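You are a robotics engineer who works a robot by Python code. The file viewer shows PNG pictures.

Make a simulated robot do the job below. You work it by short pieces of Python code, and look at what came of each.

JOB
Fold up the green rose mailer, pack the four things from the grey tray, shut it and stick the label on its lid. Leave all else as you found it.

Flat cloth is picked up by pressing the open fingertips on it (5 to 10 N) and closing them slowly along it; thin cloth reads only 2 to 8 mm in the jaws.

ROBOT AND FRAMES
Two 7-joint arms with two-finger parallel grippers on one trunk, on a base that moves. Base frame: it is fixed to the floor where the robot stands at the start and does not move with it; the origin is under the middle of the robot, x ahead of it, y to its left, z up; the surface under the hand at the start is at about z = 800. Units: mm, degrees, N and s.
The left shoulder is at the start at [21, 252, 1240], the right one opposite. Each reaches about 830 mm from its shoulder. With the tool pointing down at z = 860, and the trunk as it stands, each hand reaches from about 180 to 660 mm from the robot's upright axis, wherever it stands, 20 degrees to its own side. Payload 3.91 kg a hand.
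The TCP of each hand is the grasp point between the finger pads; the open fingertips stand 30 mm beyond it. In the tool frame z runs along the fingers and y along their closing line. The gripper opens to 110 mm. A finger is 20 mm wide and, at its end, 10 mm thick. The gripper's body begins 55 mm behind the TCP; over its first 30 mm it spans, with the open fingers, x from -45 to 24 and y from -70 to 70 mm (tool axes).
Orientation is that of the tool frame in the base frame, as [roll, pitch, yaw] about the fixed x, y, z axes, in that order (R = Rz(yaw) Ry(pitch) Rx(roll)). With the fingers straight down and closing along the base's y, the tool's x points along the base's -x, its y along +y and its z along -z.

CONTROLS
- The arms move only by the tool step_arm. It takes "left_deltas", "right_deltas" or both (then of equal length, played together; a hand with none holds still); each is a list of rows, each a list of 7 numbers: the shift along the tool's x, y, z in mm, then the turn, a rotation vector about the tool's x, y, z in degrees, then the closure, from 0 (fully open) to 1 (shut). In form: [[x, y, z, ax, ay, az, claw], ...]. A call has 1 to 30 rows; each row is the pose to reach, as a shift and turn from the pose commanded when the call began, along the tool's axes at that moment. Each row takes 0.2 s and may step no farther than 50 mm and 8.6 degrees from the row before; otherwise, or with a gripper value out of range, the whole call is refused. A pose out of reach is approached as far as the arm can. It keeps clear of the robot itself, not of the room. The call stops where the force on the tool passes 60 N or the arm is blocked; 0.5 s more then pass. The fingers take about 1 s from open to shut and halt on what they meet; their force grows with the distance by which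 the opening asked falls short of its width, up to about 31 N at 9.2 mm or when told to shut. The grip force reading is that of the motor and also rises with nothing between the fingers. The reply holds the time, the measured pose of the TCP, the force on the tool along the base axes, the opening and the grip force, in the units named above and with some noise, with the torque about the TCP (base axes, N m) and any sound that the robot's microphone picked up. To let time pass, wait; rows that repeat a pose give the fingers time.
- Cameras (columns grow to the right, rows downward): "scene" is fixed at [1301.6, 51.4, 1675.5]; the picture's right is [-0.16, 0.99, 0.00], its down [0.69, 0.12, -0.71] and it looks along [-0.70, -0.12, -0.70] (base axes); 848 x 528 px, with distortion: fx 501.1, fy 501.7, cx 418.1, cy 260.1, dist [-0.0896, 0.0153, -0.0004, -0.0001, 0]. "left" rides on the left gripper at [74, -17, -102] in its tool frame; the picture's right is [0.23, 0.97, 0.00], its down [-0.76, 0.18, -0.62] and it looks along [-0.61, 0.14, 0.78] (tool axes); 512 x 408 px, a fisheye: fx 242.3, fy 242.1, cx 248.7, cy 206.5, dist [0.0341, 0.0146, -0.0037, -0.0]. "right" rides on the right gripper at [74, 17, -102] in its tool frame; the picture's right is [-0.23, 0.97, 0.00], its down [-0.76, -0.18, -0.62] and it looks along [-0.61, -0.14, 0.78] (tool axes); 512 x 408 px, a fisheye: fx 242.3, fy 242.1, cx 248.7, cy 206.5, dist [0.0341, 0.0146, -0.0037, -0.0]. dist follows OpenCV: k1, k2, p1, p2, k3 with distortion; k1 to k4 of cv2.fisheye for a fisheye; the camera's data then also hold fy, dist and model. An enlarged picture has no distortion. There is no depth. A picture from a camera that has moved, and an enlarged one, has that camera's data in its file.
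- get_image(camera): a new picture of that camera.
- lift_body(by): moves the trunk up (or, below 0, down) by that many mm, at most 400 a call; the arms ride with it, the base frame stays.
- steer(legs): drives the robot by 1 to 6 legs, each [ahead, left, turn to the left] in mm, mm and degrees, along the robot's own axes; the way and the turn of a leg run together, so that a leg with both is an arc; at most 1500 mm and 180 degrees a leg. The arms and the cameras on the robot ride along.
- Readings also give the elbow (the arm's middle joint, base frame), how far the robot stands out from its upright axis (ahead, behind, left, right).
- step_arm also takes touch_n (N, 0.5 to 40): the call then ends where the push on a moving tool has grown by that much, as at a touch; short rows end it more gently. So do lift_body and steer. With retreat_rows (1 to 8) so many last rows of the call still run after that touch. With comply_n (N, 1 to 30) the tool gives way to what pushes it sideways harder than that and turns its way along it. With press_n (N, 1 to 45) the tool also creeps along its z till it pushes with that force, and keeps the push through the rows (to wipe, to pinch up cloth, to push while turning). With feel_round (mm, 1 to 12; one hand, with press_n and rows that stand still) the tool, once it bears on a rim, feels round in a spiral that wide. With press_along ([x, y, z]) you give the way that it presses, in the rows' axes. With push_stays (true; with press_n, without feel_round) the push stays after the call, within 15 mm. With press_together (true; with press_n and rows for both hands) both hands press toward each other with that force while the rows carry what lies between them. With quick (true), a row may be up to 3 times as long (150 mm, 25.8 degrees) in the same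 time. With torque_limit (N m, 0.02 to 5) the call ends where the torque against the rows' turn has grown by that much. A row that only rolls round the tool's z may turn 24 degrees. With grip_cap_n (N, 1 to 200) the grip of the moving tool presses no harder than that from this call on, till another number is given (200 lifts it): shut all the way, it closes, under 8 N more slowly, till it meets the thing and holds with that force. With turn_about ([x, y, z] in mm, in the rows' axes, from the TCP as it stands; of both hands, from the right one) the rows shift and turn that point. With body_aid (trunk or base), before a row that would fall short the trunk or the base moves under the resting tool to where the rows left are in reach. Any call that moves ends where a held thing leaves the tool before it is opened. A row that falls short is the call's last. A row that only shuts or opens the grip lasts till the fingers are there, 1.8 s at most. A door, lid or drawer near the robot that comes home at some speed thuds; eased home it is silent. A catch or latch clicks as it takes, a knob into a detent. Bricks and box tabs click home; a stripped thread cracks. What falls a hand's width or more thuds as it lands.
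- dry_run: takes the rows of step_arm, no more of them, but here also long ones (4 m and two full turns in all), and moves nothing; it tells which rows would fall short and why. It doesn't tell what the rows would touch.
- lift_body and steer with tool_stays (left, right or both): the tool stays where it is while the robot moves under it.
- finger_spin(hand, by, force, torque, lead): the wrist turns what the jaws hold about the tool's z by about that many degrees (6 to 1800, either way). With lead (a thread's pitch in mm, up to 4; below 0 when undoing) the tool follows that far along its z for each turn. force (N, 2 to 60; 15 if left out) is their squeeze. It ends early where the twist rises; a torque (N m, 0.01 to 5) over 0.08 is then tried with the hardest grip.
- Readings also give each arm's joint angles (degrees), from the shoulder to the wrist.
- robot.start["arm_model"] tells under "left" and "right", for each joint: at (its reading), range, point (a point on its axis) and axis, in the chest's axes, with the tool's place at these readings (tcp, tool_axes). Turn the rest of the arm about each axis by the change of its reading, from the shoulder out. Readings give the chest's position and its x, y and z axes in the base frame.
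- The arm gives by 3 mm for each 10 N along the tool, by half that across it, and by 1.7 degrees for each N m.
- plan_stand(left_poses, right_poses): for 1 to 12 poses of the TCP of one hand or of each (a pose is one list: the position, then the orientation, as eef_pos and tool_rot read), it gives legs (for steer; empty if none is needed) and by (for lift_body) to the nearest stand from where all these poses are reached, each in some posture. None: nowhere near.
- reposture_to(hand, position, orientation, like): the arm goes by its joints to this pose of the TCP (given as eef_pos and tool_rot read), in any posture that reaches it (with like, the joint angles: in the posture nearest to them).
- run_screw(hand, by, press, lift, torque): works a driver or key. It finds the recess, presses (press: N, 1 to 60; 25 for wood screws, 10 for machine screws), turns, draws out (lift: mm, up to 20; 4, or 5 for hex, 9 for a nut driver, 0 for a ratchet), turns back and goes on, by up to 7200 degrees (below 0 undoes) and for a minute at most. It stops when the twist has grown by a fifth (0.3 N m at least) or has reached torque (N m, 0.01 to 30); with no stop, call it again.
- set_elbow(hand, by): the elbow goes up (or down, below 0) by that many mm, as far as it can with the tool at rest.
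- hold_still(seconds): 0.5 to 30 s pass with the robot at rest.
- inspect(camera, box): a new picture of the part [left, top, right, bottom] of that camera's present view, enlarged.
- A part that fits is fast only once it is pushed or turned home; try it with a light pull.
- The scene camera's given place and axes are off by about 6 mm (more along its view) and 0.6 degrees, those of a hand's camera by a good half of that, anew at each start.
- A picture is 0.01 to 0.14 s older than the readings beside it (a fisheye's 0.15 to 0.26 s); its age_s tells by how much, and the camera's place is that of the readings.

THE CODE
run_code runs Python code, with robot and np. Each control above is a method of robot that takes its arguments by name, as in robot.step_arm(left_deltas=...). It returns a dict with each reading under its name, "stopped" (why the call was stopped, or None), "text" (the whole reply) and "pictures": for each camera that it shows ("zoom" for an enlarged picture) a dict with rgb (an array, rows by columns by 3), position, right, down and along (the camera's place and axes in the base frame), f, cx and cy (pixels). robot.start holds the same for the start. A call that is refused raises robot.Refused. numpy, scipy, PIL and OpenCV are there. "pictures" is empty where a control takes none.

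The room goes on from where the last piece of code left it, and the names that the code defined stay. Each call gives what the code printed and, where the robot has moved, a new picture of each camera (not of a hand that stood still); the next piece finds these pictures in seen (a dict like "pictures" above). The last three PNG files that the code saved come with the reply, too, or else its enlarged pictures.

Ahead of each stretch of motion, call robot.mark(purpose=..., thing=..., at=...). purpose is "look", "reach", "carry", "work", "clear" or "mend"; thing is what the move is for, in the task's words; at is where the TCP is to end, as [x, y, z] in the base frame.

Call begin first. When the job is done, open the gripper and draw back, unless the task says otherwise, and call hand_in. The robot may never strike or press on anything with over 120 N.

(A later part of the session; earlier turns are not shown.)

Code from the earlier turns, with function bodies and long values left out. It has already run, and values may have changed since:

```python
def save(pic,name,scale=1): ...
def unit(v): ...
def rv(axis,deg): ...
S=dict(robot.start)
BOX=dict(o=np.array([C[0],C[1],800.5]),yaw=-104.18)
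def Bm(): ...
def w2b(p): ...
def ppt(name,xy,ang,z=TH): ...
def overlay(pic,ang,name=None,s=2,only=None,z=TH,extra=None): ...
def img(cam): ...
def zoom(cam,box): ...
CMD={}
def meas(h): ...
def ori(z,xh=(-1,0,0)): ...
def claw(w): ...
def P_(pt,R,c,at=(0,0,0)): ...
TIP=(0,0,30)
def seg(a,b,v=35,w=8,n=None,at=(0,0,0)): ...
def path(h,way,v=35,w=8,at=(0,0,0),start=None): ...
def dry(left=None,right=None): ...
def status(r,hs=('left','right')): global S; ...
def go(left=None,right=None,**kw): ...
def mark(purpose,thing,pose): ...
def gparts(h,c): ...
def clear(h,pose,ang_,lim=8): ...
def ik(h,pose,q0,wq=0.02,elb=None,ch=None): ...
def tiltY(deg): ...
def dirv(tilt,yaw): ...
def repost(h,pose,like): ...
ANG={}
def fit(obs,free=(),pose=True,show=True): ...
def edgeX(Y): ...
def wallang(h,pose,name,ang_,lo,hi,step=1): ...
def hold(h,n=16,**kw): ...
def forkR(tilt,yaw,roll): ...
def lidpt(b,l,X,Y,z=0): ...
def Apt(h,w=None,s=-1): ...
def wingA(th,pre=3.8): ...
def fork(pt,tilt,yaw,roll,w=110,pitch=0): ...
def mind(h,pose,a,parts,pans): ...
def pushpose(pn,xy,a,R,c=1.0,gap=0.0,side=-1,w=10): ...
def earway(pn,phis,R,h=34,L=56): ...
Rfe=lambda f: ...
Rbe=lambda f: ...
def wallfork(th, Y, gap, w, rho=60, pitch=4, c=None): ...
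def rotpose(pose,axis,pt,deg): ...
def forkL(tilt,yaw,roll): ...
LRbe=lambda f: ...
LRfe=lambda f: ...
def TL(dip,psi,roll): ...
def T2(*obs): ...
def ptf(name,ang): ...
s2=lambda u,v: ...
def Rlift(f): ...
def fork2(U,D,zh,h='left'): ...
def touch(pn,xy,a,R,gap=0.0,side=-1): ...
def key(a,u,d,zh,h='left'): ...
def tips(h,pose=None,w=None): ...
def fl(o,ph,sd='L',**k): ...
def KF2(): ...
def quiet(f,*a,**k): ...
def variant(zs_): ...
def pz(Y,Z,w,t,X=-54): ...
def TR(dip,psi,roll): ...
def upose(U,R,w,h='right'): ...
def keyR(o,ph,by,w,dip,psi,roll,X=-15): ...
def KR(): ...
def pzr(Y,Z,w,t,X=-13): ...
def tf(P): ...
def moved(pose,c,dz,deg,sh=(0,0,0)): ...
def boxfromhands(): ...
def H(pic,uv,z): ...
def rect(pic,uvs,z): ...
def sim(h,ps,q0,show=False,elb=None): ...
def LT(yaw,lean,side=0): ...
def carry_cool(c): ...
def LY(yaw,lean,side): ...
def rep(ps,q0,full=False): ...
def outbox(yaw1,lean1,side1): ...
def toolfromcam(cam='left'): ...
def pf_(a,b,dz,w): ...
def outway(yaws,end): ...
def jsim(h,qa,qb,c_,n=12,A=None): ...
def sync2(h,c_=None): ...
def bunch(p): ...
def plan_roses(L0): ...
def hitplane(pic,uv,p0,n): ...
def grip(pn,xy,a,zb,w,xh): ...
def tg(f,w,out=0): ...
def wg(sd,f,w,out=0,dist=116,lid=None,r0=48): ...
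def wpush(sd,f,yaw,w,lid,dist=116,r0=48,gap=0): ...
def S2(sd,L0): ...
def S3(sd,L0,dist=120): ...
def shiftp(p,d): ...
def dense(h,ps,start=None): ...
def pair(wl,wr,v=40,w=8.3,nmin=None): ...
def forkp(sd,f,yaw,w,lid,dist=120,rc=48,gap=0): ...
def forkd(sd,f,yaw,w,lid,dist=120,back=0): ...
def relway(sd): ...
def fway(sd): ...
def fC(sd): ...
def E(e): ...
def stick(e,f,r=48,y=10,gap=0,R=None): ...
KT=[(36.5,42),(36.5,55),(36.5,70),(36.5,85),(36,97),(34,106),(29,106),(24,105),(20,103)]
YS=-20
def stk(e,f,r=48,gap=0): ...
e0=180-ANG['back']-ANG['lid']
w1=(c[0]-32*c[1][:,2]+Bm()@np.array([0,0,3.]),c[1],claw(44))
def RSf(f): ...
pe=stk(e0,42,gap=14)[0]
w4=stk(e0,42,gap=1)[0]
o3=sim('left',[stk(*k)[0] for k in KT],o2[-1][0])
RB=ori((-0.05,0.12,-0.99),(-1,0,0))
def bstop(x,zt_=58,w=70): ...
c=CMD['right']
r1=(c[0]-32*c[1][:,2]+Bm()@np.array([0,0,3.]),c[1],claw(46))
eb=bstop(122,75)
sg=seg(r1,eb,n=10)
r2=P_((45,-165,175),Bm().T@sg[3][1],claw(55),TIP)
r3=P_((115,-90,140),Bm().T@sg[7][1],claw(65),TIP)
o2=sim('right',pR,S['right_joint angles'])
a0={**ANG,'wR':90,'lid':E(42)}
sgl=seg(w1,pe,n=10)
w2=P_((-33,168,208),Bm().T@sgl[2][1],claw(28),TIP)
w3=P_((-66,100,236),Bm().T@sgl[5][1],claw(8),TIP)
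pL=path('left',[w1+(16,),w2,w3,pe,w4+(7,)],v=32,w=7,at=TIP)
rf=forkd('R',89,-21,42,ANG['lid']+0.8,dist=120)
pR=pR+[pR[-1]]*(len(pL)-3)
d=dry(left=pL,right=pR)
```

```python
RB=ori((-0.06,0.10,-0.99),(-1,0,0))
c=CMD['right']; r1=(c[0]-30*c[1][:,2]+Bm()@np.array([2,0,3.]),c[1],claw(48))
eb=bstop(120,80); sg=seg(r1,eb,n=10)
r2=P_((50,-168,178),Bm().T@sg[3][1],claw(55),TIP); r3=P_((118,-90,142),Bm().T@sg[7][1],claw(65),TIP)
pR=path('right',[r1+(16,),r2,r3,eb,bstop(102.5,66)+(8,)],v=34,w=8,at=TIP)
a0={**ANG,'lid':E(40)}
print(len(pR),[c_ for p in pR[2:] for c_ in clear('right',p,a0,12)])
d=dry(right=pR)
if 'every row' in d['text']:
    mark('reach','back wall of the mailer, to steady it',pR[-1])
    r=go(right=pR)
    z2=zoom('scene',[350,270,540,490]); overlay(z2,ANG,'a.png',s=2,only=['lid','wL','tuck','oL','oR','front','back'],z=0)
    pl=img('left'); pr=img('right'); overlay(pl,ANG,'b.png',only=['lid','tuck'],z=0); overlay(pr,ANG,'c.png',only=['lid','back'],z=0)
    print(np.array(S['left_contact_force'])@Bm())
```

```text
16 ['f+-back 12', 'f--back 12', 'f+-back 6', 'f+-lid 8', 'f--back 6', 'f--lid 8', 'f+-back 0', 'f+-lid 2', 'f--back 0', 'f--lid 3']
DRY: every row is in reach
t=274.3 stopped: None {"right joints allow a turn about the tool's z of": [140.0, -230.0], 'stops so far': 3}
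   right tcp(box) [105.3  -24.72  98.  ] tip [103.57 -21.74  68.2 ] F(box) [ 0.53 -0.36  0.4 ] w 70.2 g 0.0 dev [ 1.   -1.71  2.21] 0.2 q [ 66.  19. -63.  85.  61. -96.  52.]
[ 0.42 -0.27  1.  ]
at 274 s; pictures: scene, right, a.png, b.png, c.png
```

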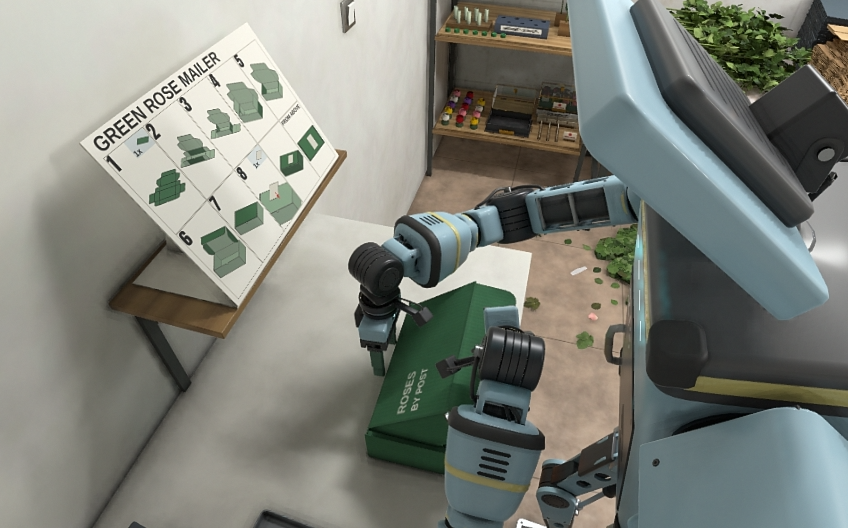

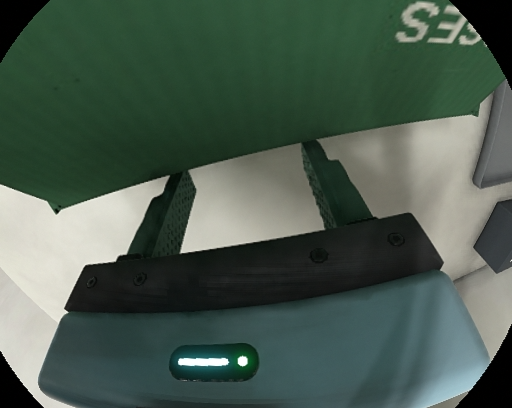

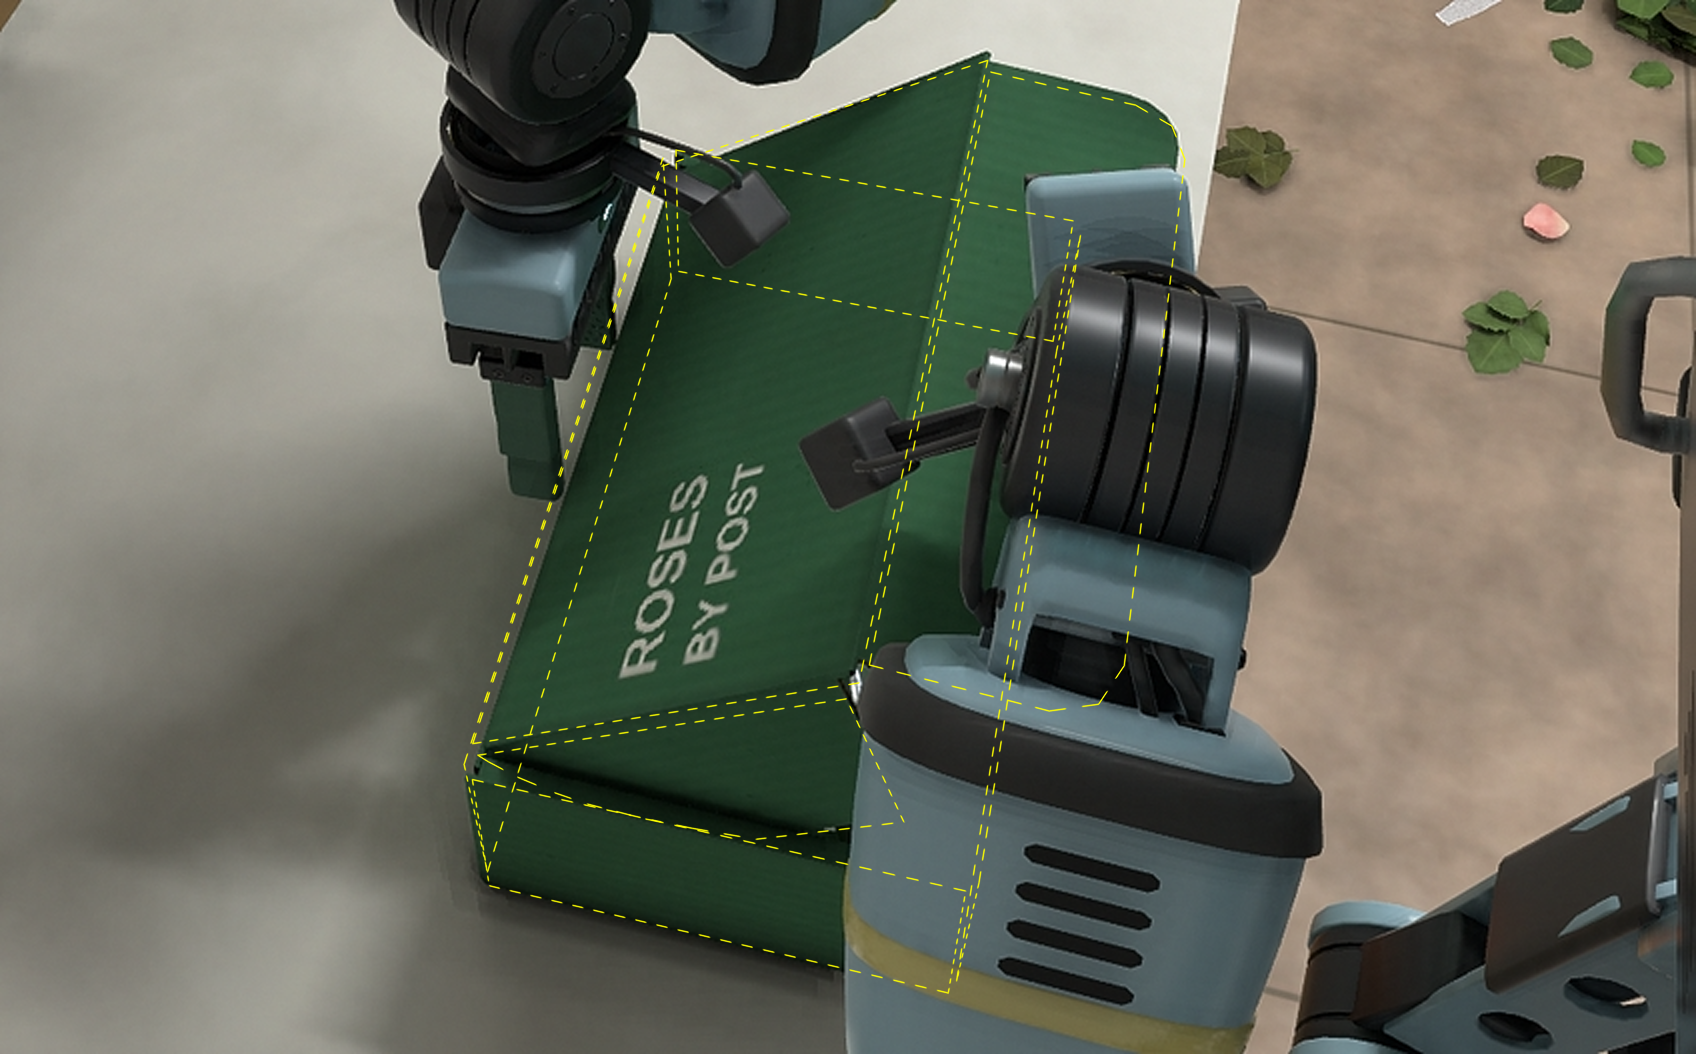

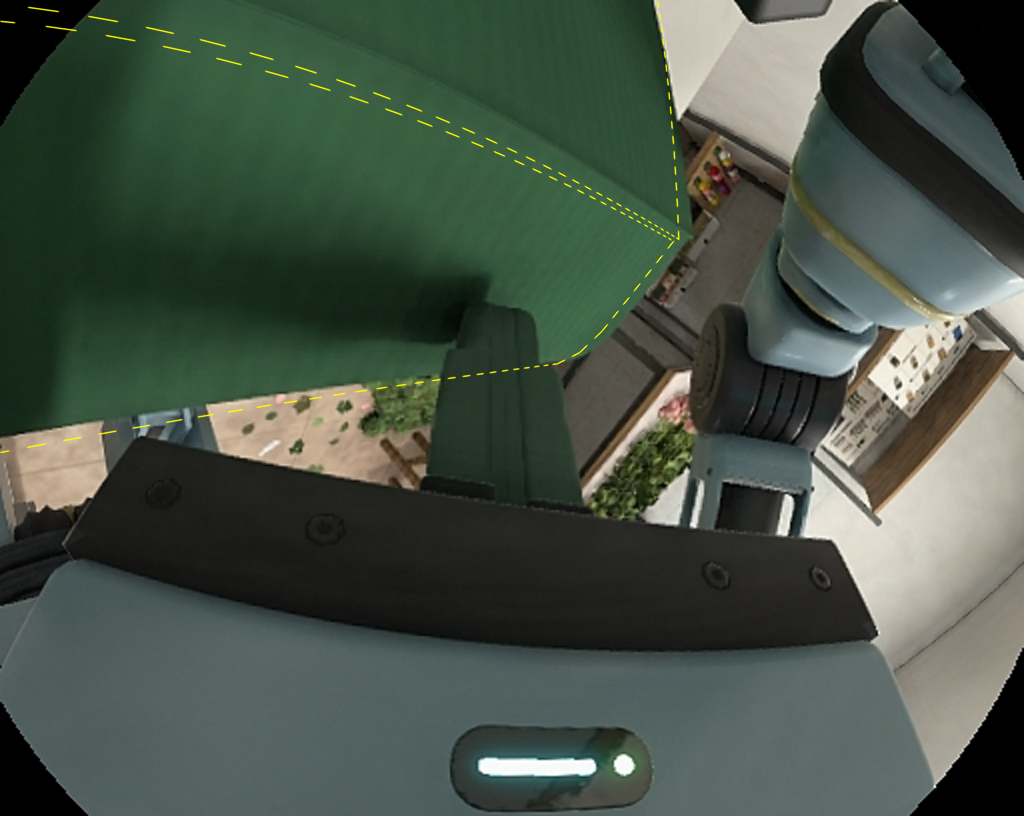

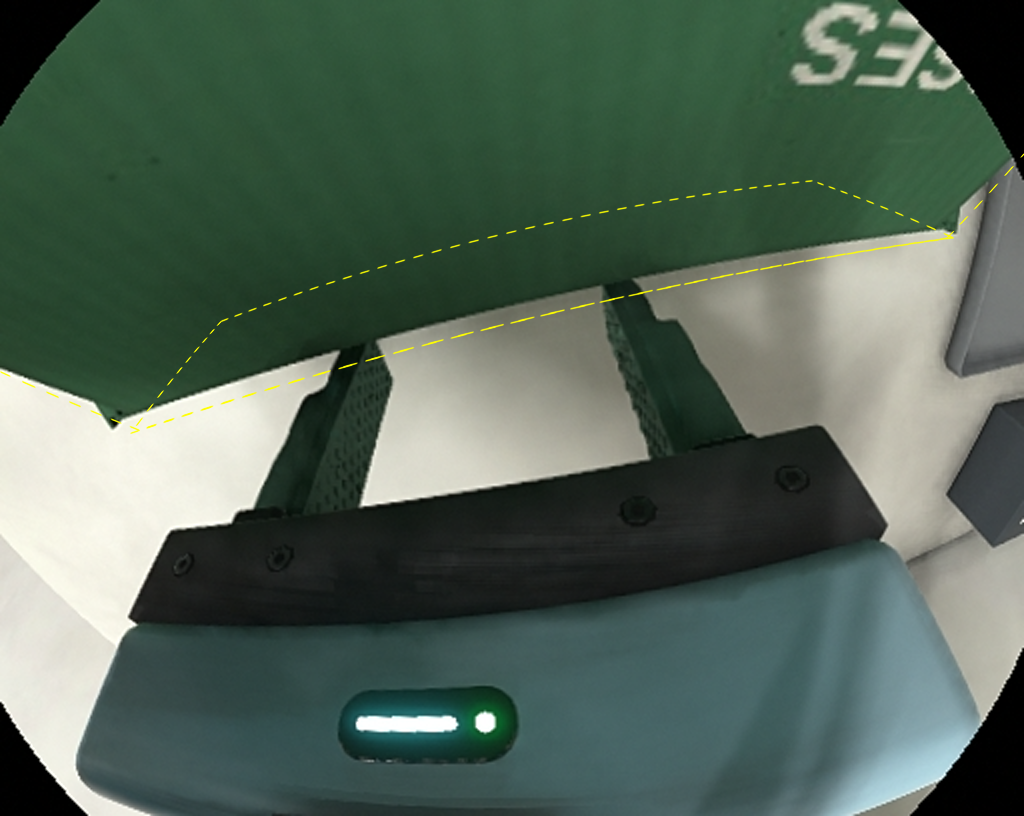

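```python
def stk2(e,f,sh,r=48):
    p,a=stk(e,f,r); return shiftp(p,(sh,0,-0.3*sh))
wl=[stk2(37,55,1),stk2(37,70,2),stk2(37,85,3),stk2(36,97,4),stk2(34,106,4.5)]
pL=path('left',wl,v=8,w=4,at=TIP)
print(len(pL))
mark('work','fold the tuck flap in',wl[-1])
r=go(left=pL+[pL[-1]]*2)
status(r,('right',))
a={**ANG,'lid':E(34),'tuck':106}
z2=zoom('scene',[350,270,540,490]); overlay(z2,a,'a.png',s=2,only=['lid','wL','tuck','oL','oR','front','back'],z=0)
pl=img('left'); pr=img('right'); overlay(pl,a,'b.png',only=['lid','tuck','front'],z=0); overlay(pr,a,'c.png',only=['lid','back'],z=0)
```

```text
10
t=277.1 stopped: None {'left_mean force': [-0.77, 3.74, 3.52], 'right_mean force': [-0.42, -2.26, 0.04], "left joints allow a turn about the tool's z of": [190.0, -80.0], 'stops so far': 3}
   left tcp(box) [-88.67  -3.7  162.7 ] tip [-75.61 -21.82 142.68] F(box) [-4.56 -0.75  3.3 ] w 0.0 g 11.0 dev [-2.14 -1.67  1.33] 0.4 q [ 45.  18. -78. 134.   8. -81. -76.]
t=277.1 stopped: None {'left_mean force': [-0.77, 3.74, 3.52], 'right_mean force': [-0.42, -2.26, 0.04], "left joints allow a turn about the tool's z of": [190.0, -80.0], 'stops so far': 3}
   right tcp(box) [105.61 -24.79  98.3 ] tip [103.93 -21.77  68.5 ] F(box) [ 3.31 -0.05 -0.2 ] w 70.2 g 0.0 dev [ 1.3  -1.78  2.51] 0.3 q [ 66.  19. -63.  85.  60. -96.  52.]
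at 277 s; pictures: scene, left, a.png, b.png, c.png
```

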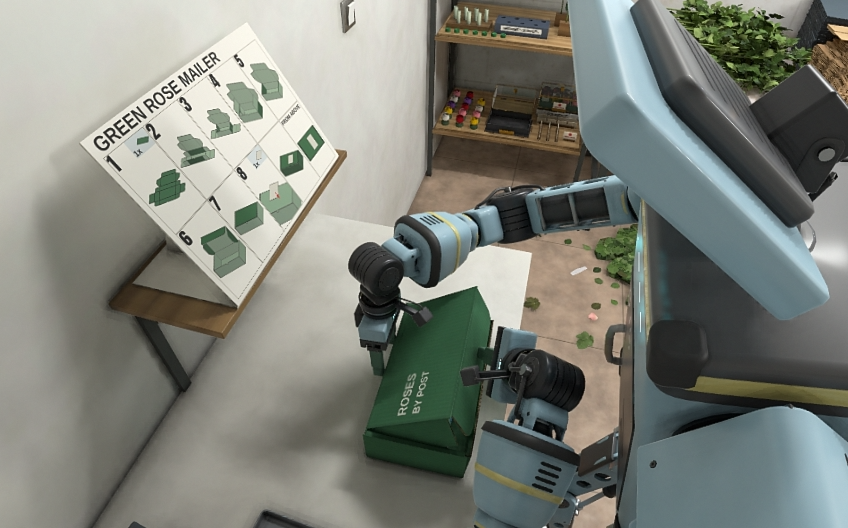

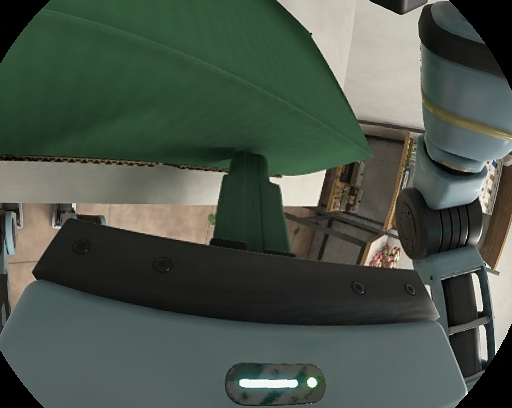

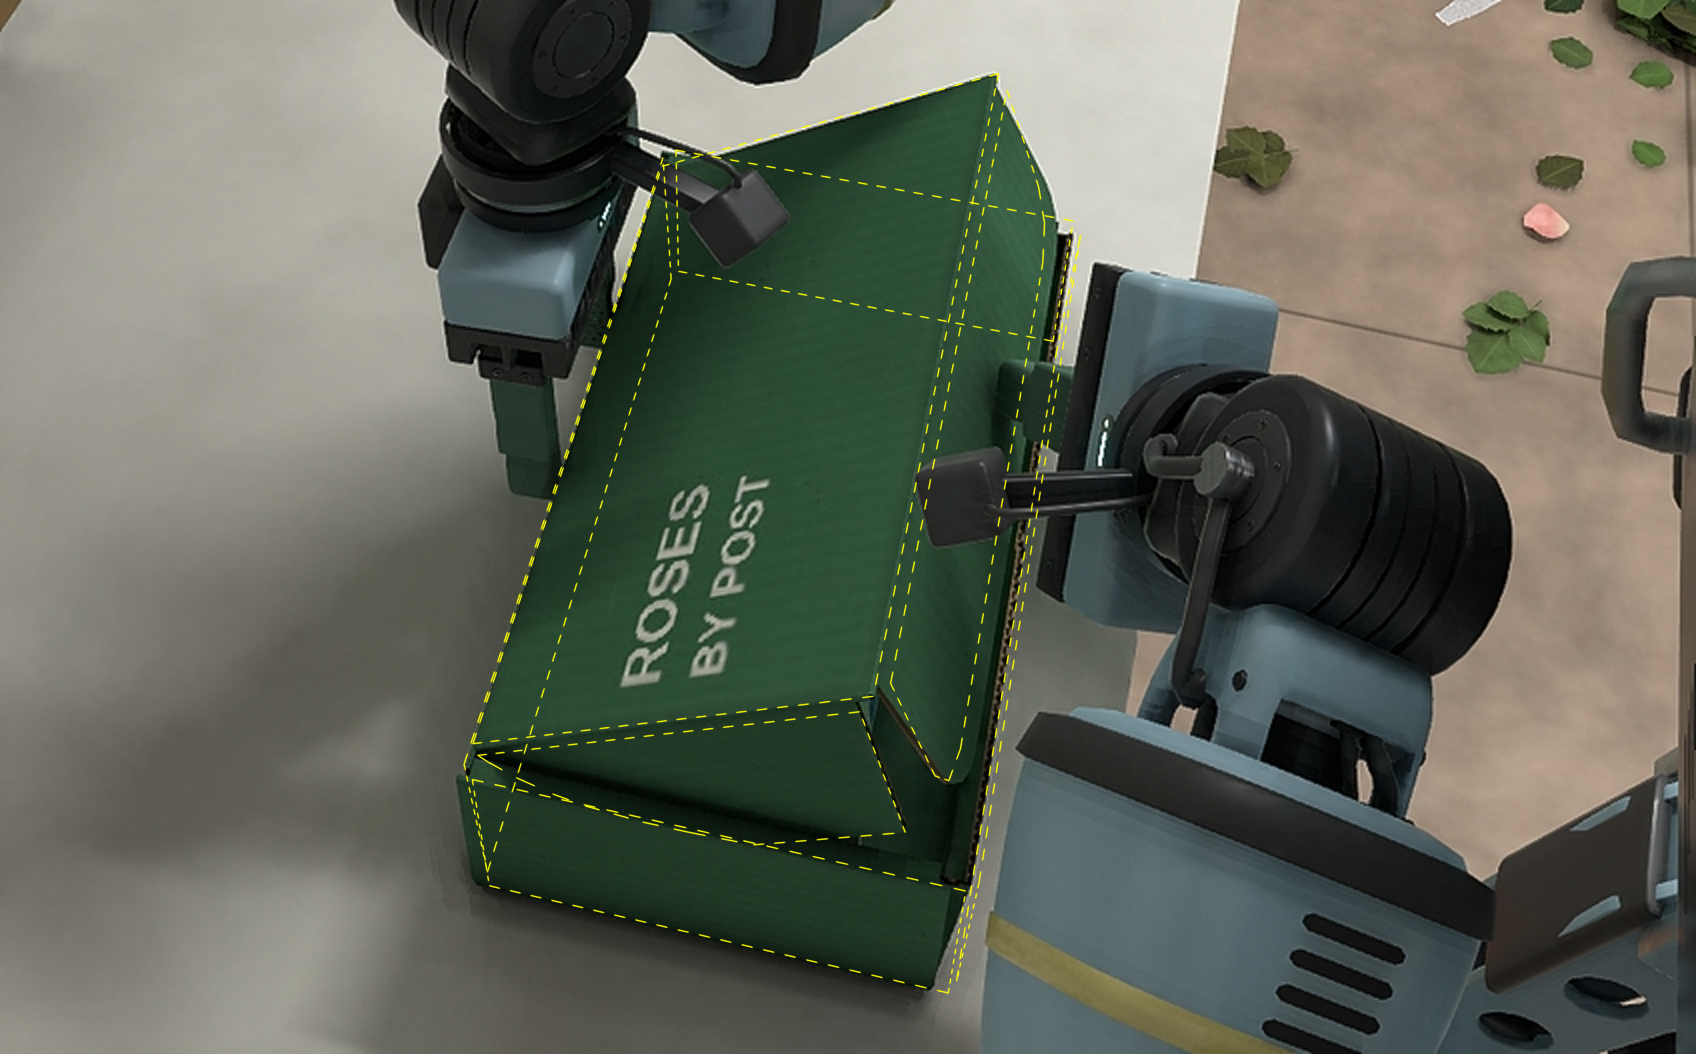

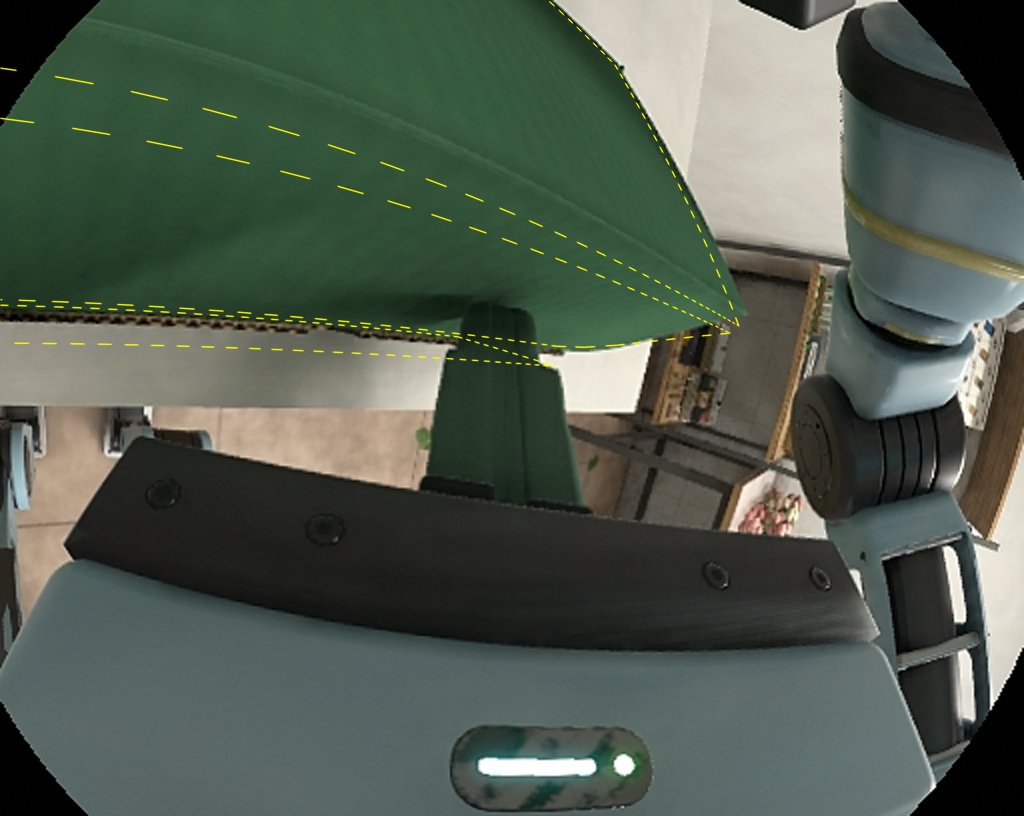

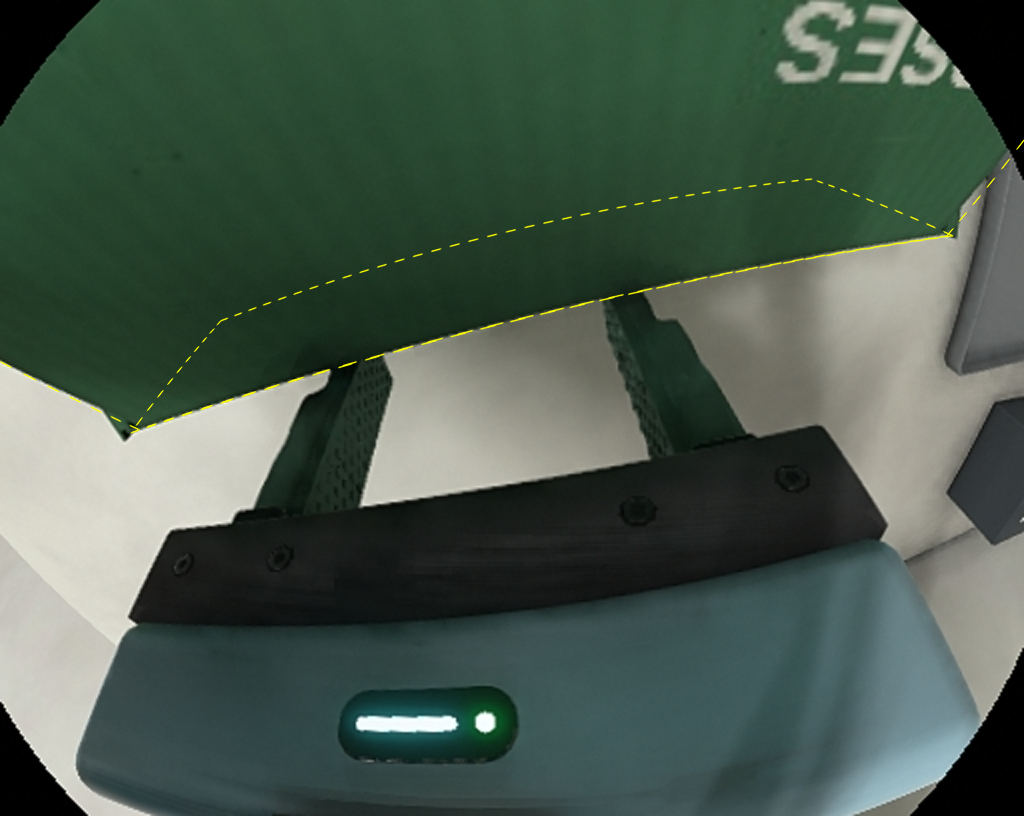

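```python
z3=zoom('scene',[420,390,510,470]); save(z3,'a.png',1.5)
z4=zoom('scene',[440,280,530,360]); save(z4,'b.png',1.5)
B0={'o':BOX['o'].copy(),'yaw':BOX['yaw']}; A0=dict(ANG)
ANG.update(lid=E(34),tuck=105)
obs=[(z2,'front',(-171,144.5),s2(968,884),1.5),(z2,'front',(-171,-144.5),s2(1070,236),1.5),(z2,'oL',(-87.7,146.5),s2(932,990),0),(z2,'oL',(87.7,233),s2(458,777),0),
(z2,'lid',(342,137.5),s2(873,697),0),(z2,'lid',(342,-137.5),s2(996,74),0),(z2,'tuck',(400,131),s2(936,776),0),(z2,'tuck',(421.5,109),s2(969,762),0),(z2,'tuck',(421.5,-109),s2(1056,235),0),(z2,'lid',(173.2,137.5),s2(474,744),0),(z2,'lid',(173.2,-137.5),s2(662,166),0)]
fit(obs,free=('lid','tuck','front','back'))
print(ANG,'tip',ppt('tuck',(423.6,0),ANG,0),'front inner top',ppt('front',(-171.85,0),ANG,3))
overlay(z3,ANG,'c.png',s=1.5,only=['lid','tuck','front'],z=0)
Rp_,t_=ptf('tuck',ANG); print('tip in tuck frame',(w2b(meas('left')[0]+30*meas('left')[1][:,2])-t_)@Rp_-np.array([343.7,0,0]))
```

```text
shift [5.3  0.98] dyaw -0.04 {'lid': np.float64(52.2), 'tuck': np.float64(103.3), 'front': np.float64(86.7), 'back': np.float64(92.5)} res mm [0.52 0.63 0.83 0.72 2.11 1.96 2.25 5.87 9.5  0.74 0.96]
{'front': np.float64(86.72339254272629), 'feR': 90, 'feL': 90, 'wR': 90, 'back': np.float64(92.50371106811623), 'lid': np.float64(52.19976457666534), 'pitch': 0, 'beR': 90, 'beL': 90, 'roll': 0, 'dz': 0, 'oL': 90, 'oR': 90, 'sL': 90, 'iL': 90, 'sR': 90, 'iR': 90, 'wL': 90, 'tuck': np.float64(103.34001982574426)} tip [-87.62   0.   114.51] front inner top [-92.26   0.    87.28]
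tip in tuck frame [ 51.26 -22.86  -4.3 ]
at 277 s; pictures: a.png, b.png, c.png
```

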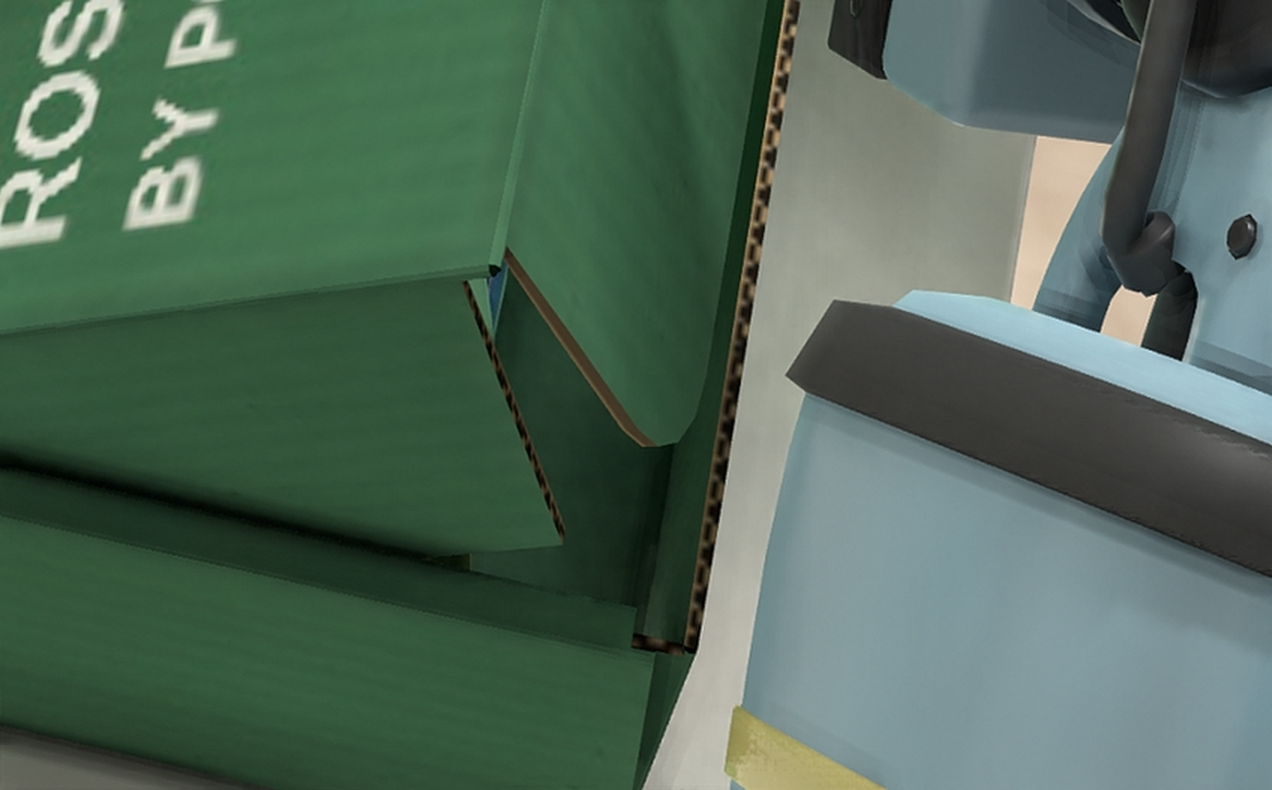

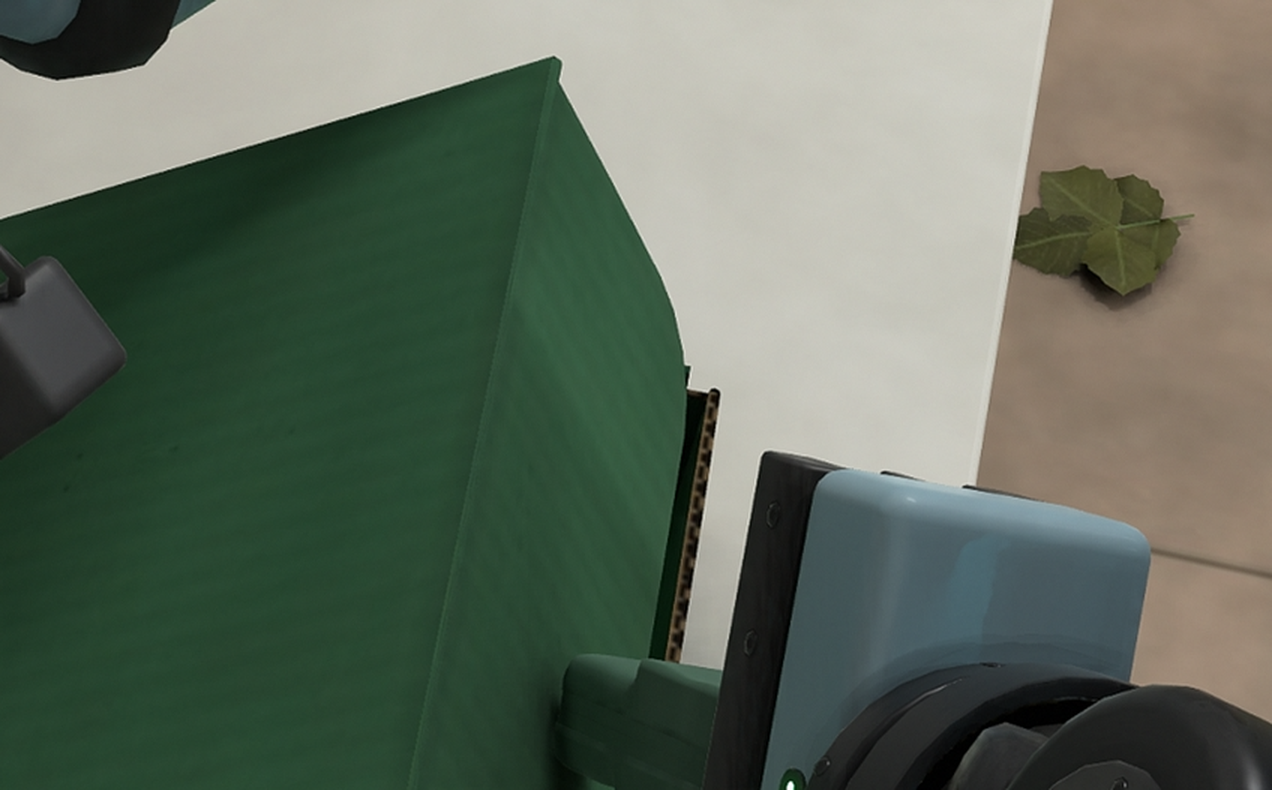

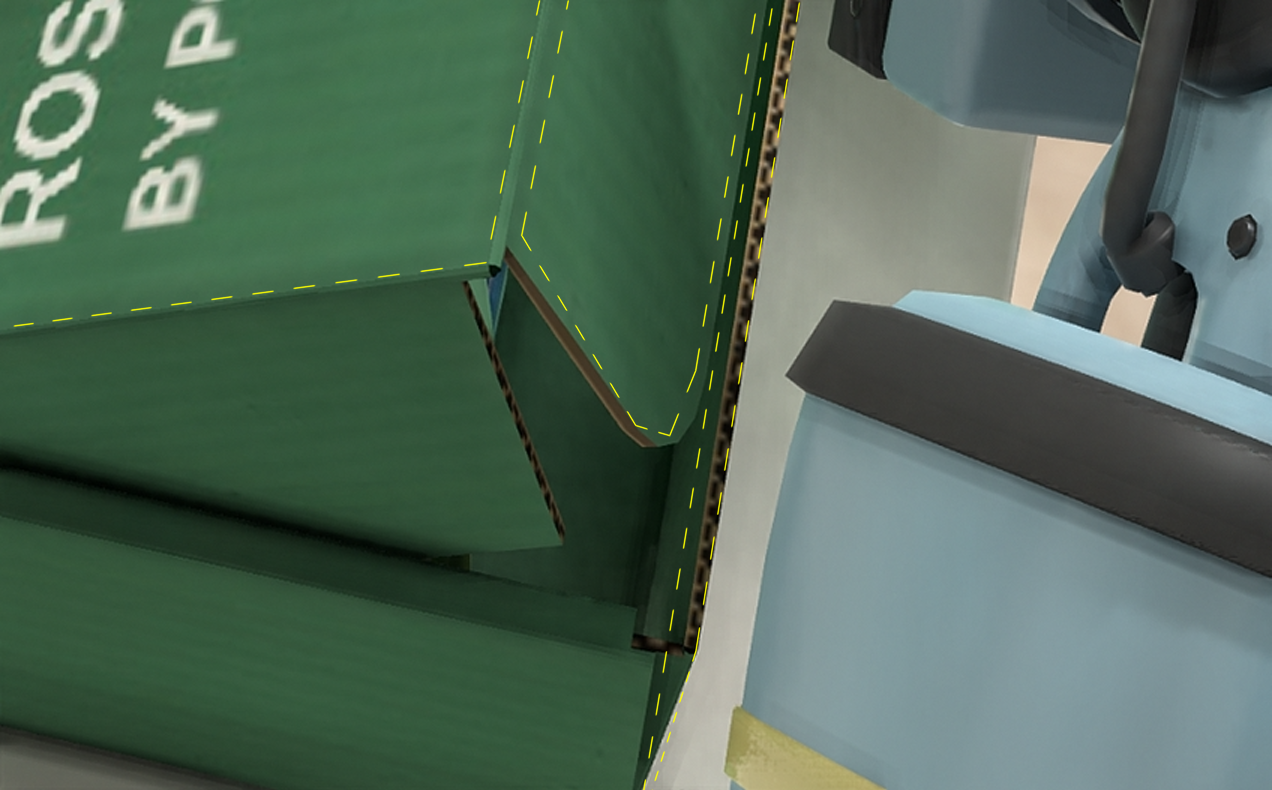

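```python
Hh=ppt('lid',(173.9,0),ANG,3); print(Hh)
def swing(p,de,inw):
    tp=w2b(p[0]+30*p[1][:,2]); v=tp-Hh; v[1]=0; v2=rv([0,-1,0],de)@v; v2=v2*(1-inw/np.linalg.norm(v2))
    return shiftp(p,v2-v)
c=CMD['left']
wl=[swing(c,1.5,2.5),swing(c,5,3),swing(c,9,3),swing(c,13.5,2)]
for p in wl: print(np.round(w2b(p[0]+30*p[1][:,2]),1))
a={**ANG,'lid':ANG['lid']+13.5,'tuck':106}; print(clear('left',wl[-1],a,20),ppt('tuck',(423.6,0),a,0))
if w2b(wl[-1][0])[2]<w2b(c[0])[2]:
    pL=path('left',wl,v=6,at=TIP)
    mark('work','slide the tuck flap down behind the front wall',wl[-1])
    r=go(left=pL+[pL[-1]]*2,touch_n=9)
    status(r,('right',))
    z2=zoom('scene',[350,270,540,490]); overlay(z2,a,'a.png',s=2,only=['lid','wL','tuck','oL','oR','front','back'],z=0)
    pl=img('left'); save(pl,'b.png',2); z3=zoom('scene',[420,390,510,470]); save(z3,'c.png',1.5)
```

```text
[83.63  0.   89.37]
[-77.5 -21.  136.3]
[-79.6 -21.  126.3]
[-81.8 -21.  114.8]
[-84.3 -21.  101.8]
['f+-front 11', 'f+-tuck 0', 'f--front 5', 'f--tuck 0', 'body-tuck 19'] [-85.1    0.    73.23]
t=279.3 stopped: None {'left_mean force': [0.31, 3.51, 2.04], 'right_mean force': [-0.19, -2.45, -0.4], "left joints allow a turn about the tool's z of": [190.0, -80.0], 'stops so far': 3}
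   left tcp(box) [-99.77  -2.48 124.2 ] tip [-86.65 -20.5  104.11] F(box) [-3.27 -0.55  1.9 ] w 0.0 g 10.9 dev [-2.29  0.58  2.29] 0.2 q [ 42.  20. -81. 130.   3. -75. -75.]
t=279.3 stopped: None {'left_mean force': [0.31, 3.51, 2.04], 'right_mean force': [-0.19, -2.45, -0.4], "left joints allow a turn about the tool's z of": [190.0, -80.0], 'stops so far': 3}
   right tcp(box) [100.42 -25.7   98.3 ] tip [ 98.75 -22.72  68.49] F(box) [ 2.72 -0.19  0.3 ] w 70.2 g 0.1 dev [ 1.4  -1.77  2.51] 0.3 q [ 66.  19. -63.  85.  60. -96.  52.]
at 279 s; pictures: scene, left, a.png, b.png, c.png
```

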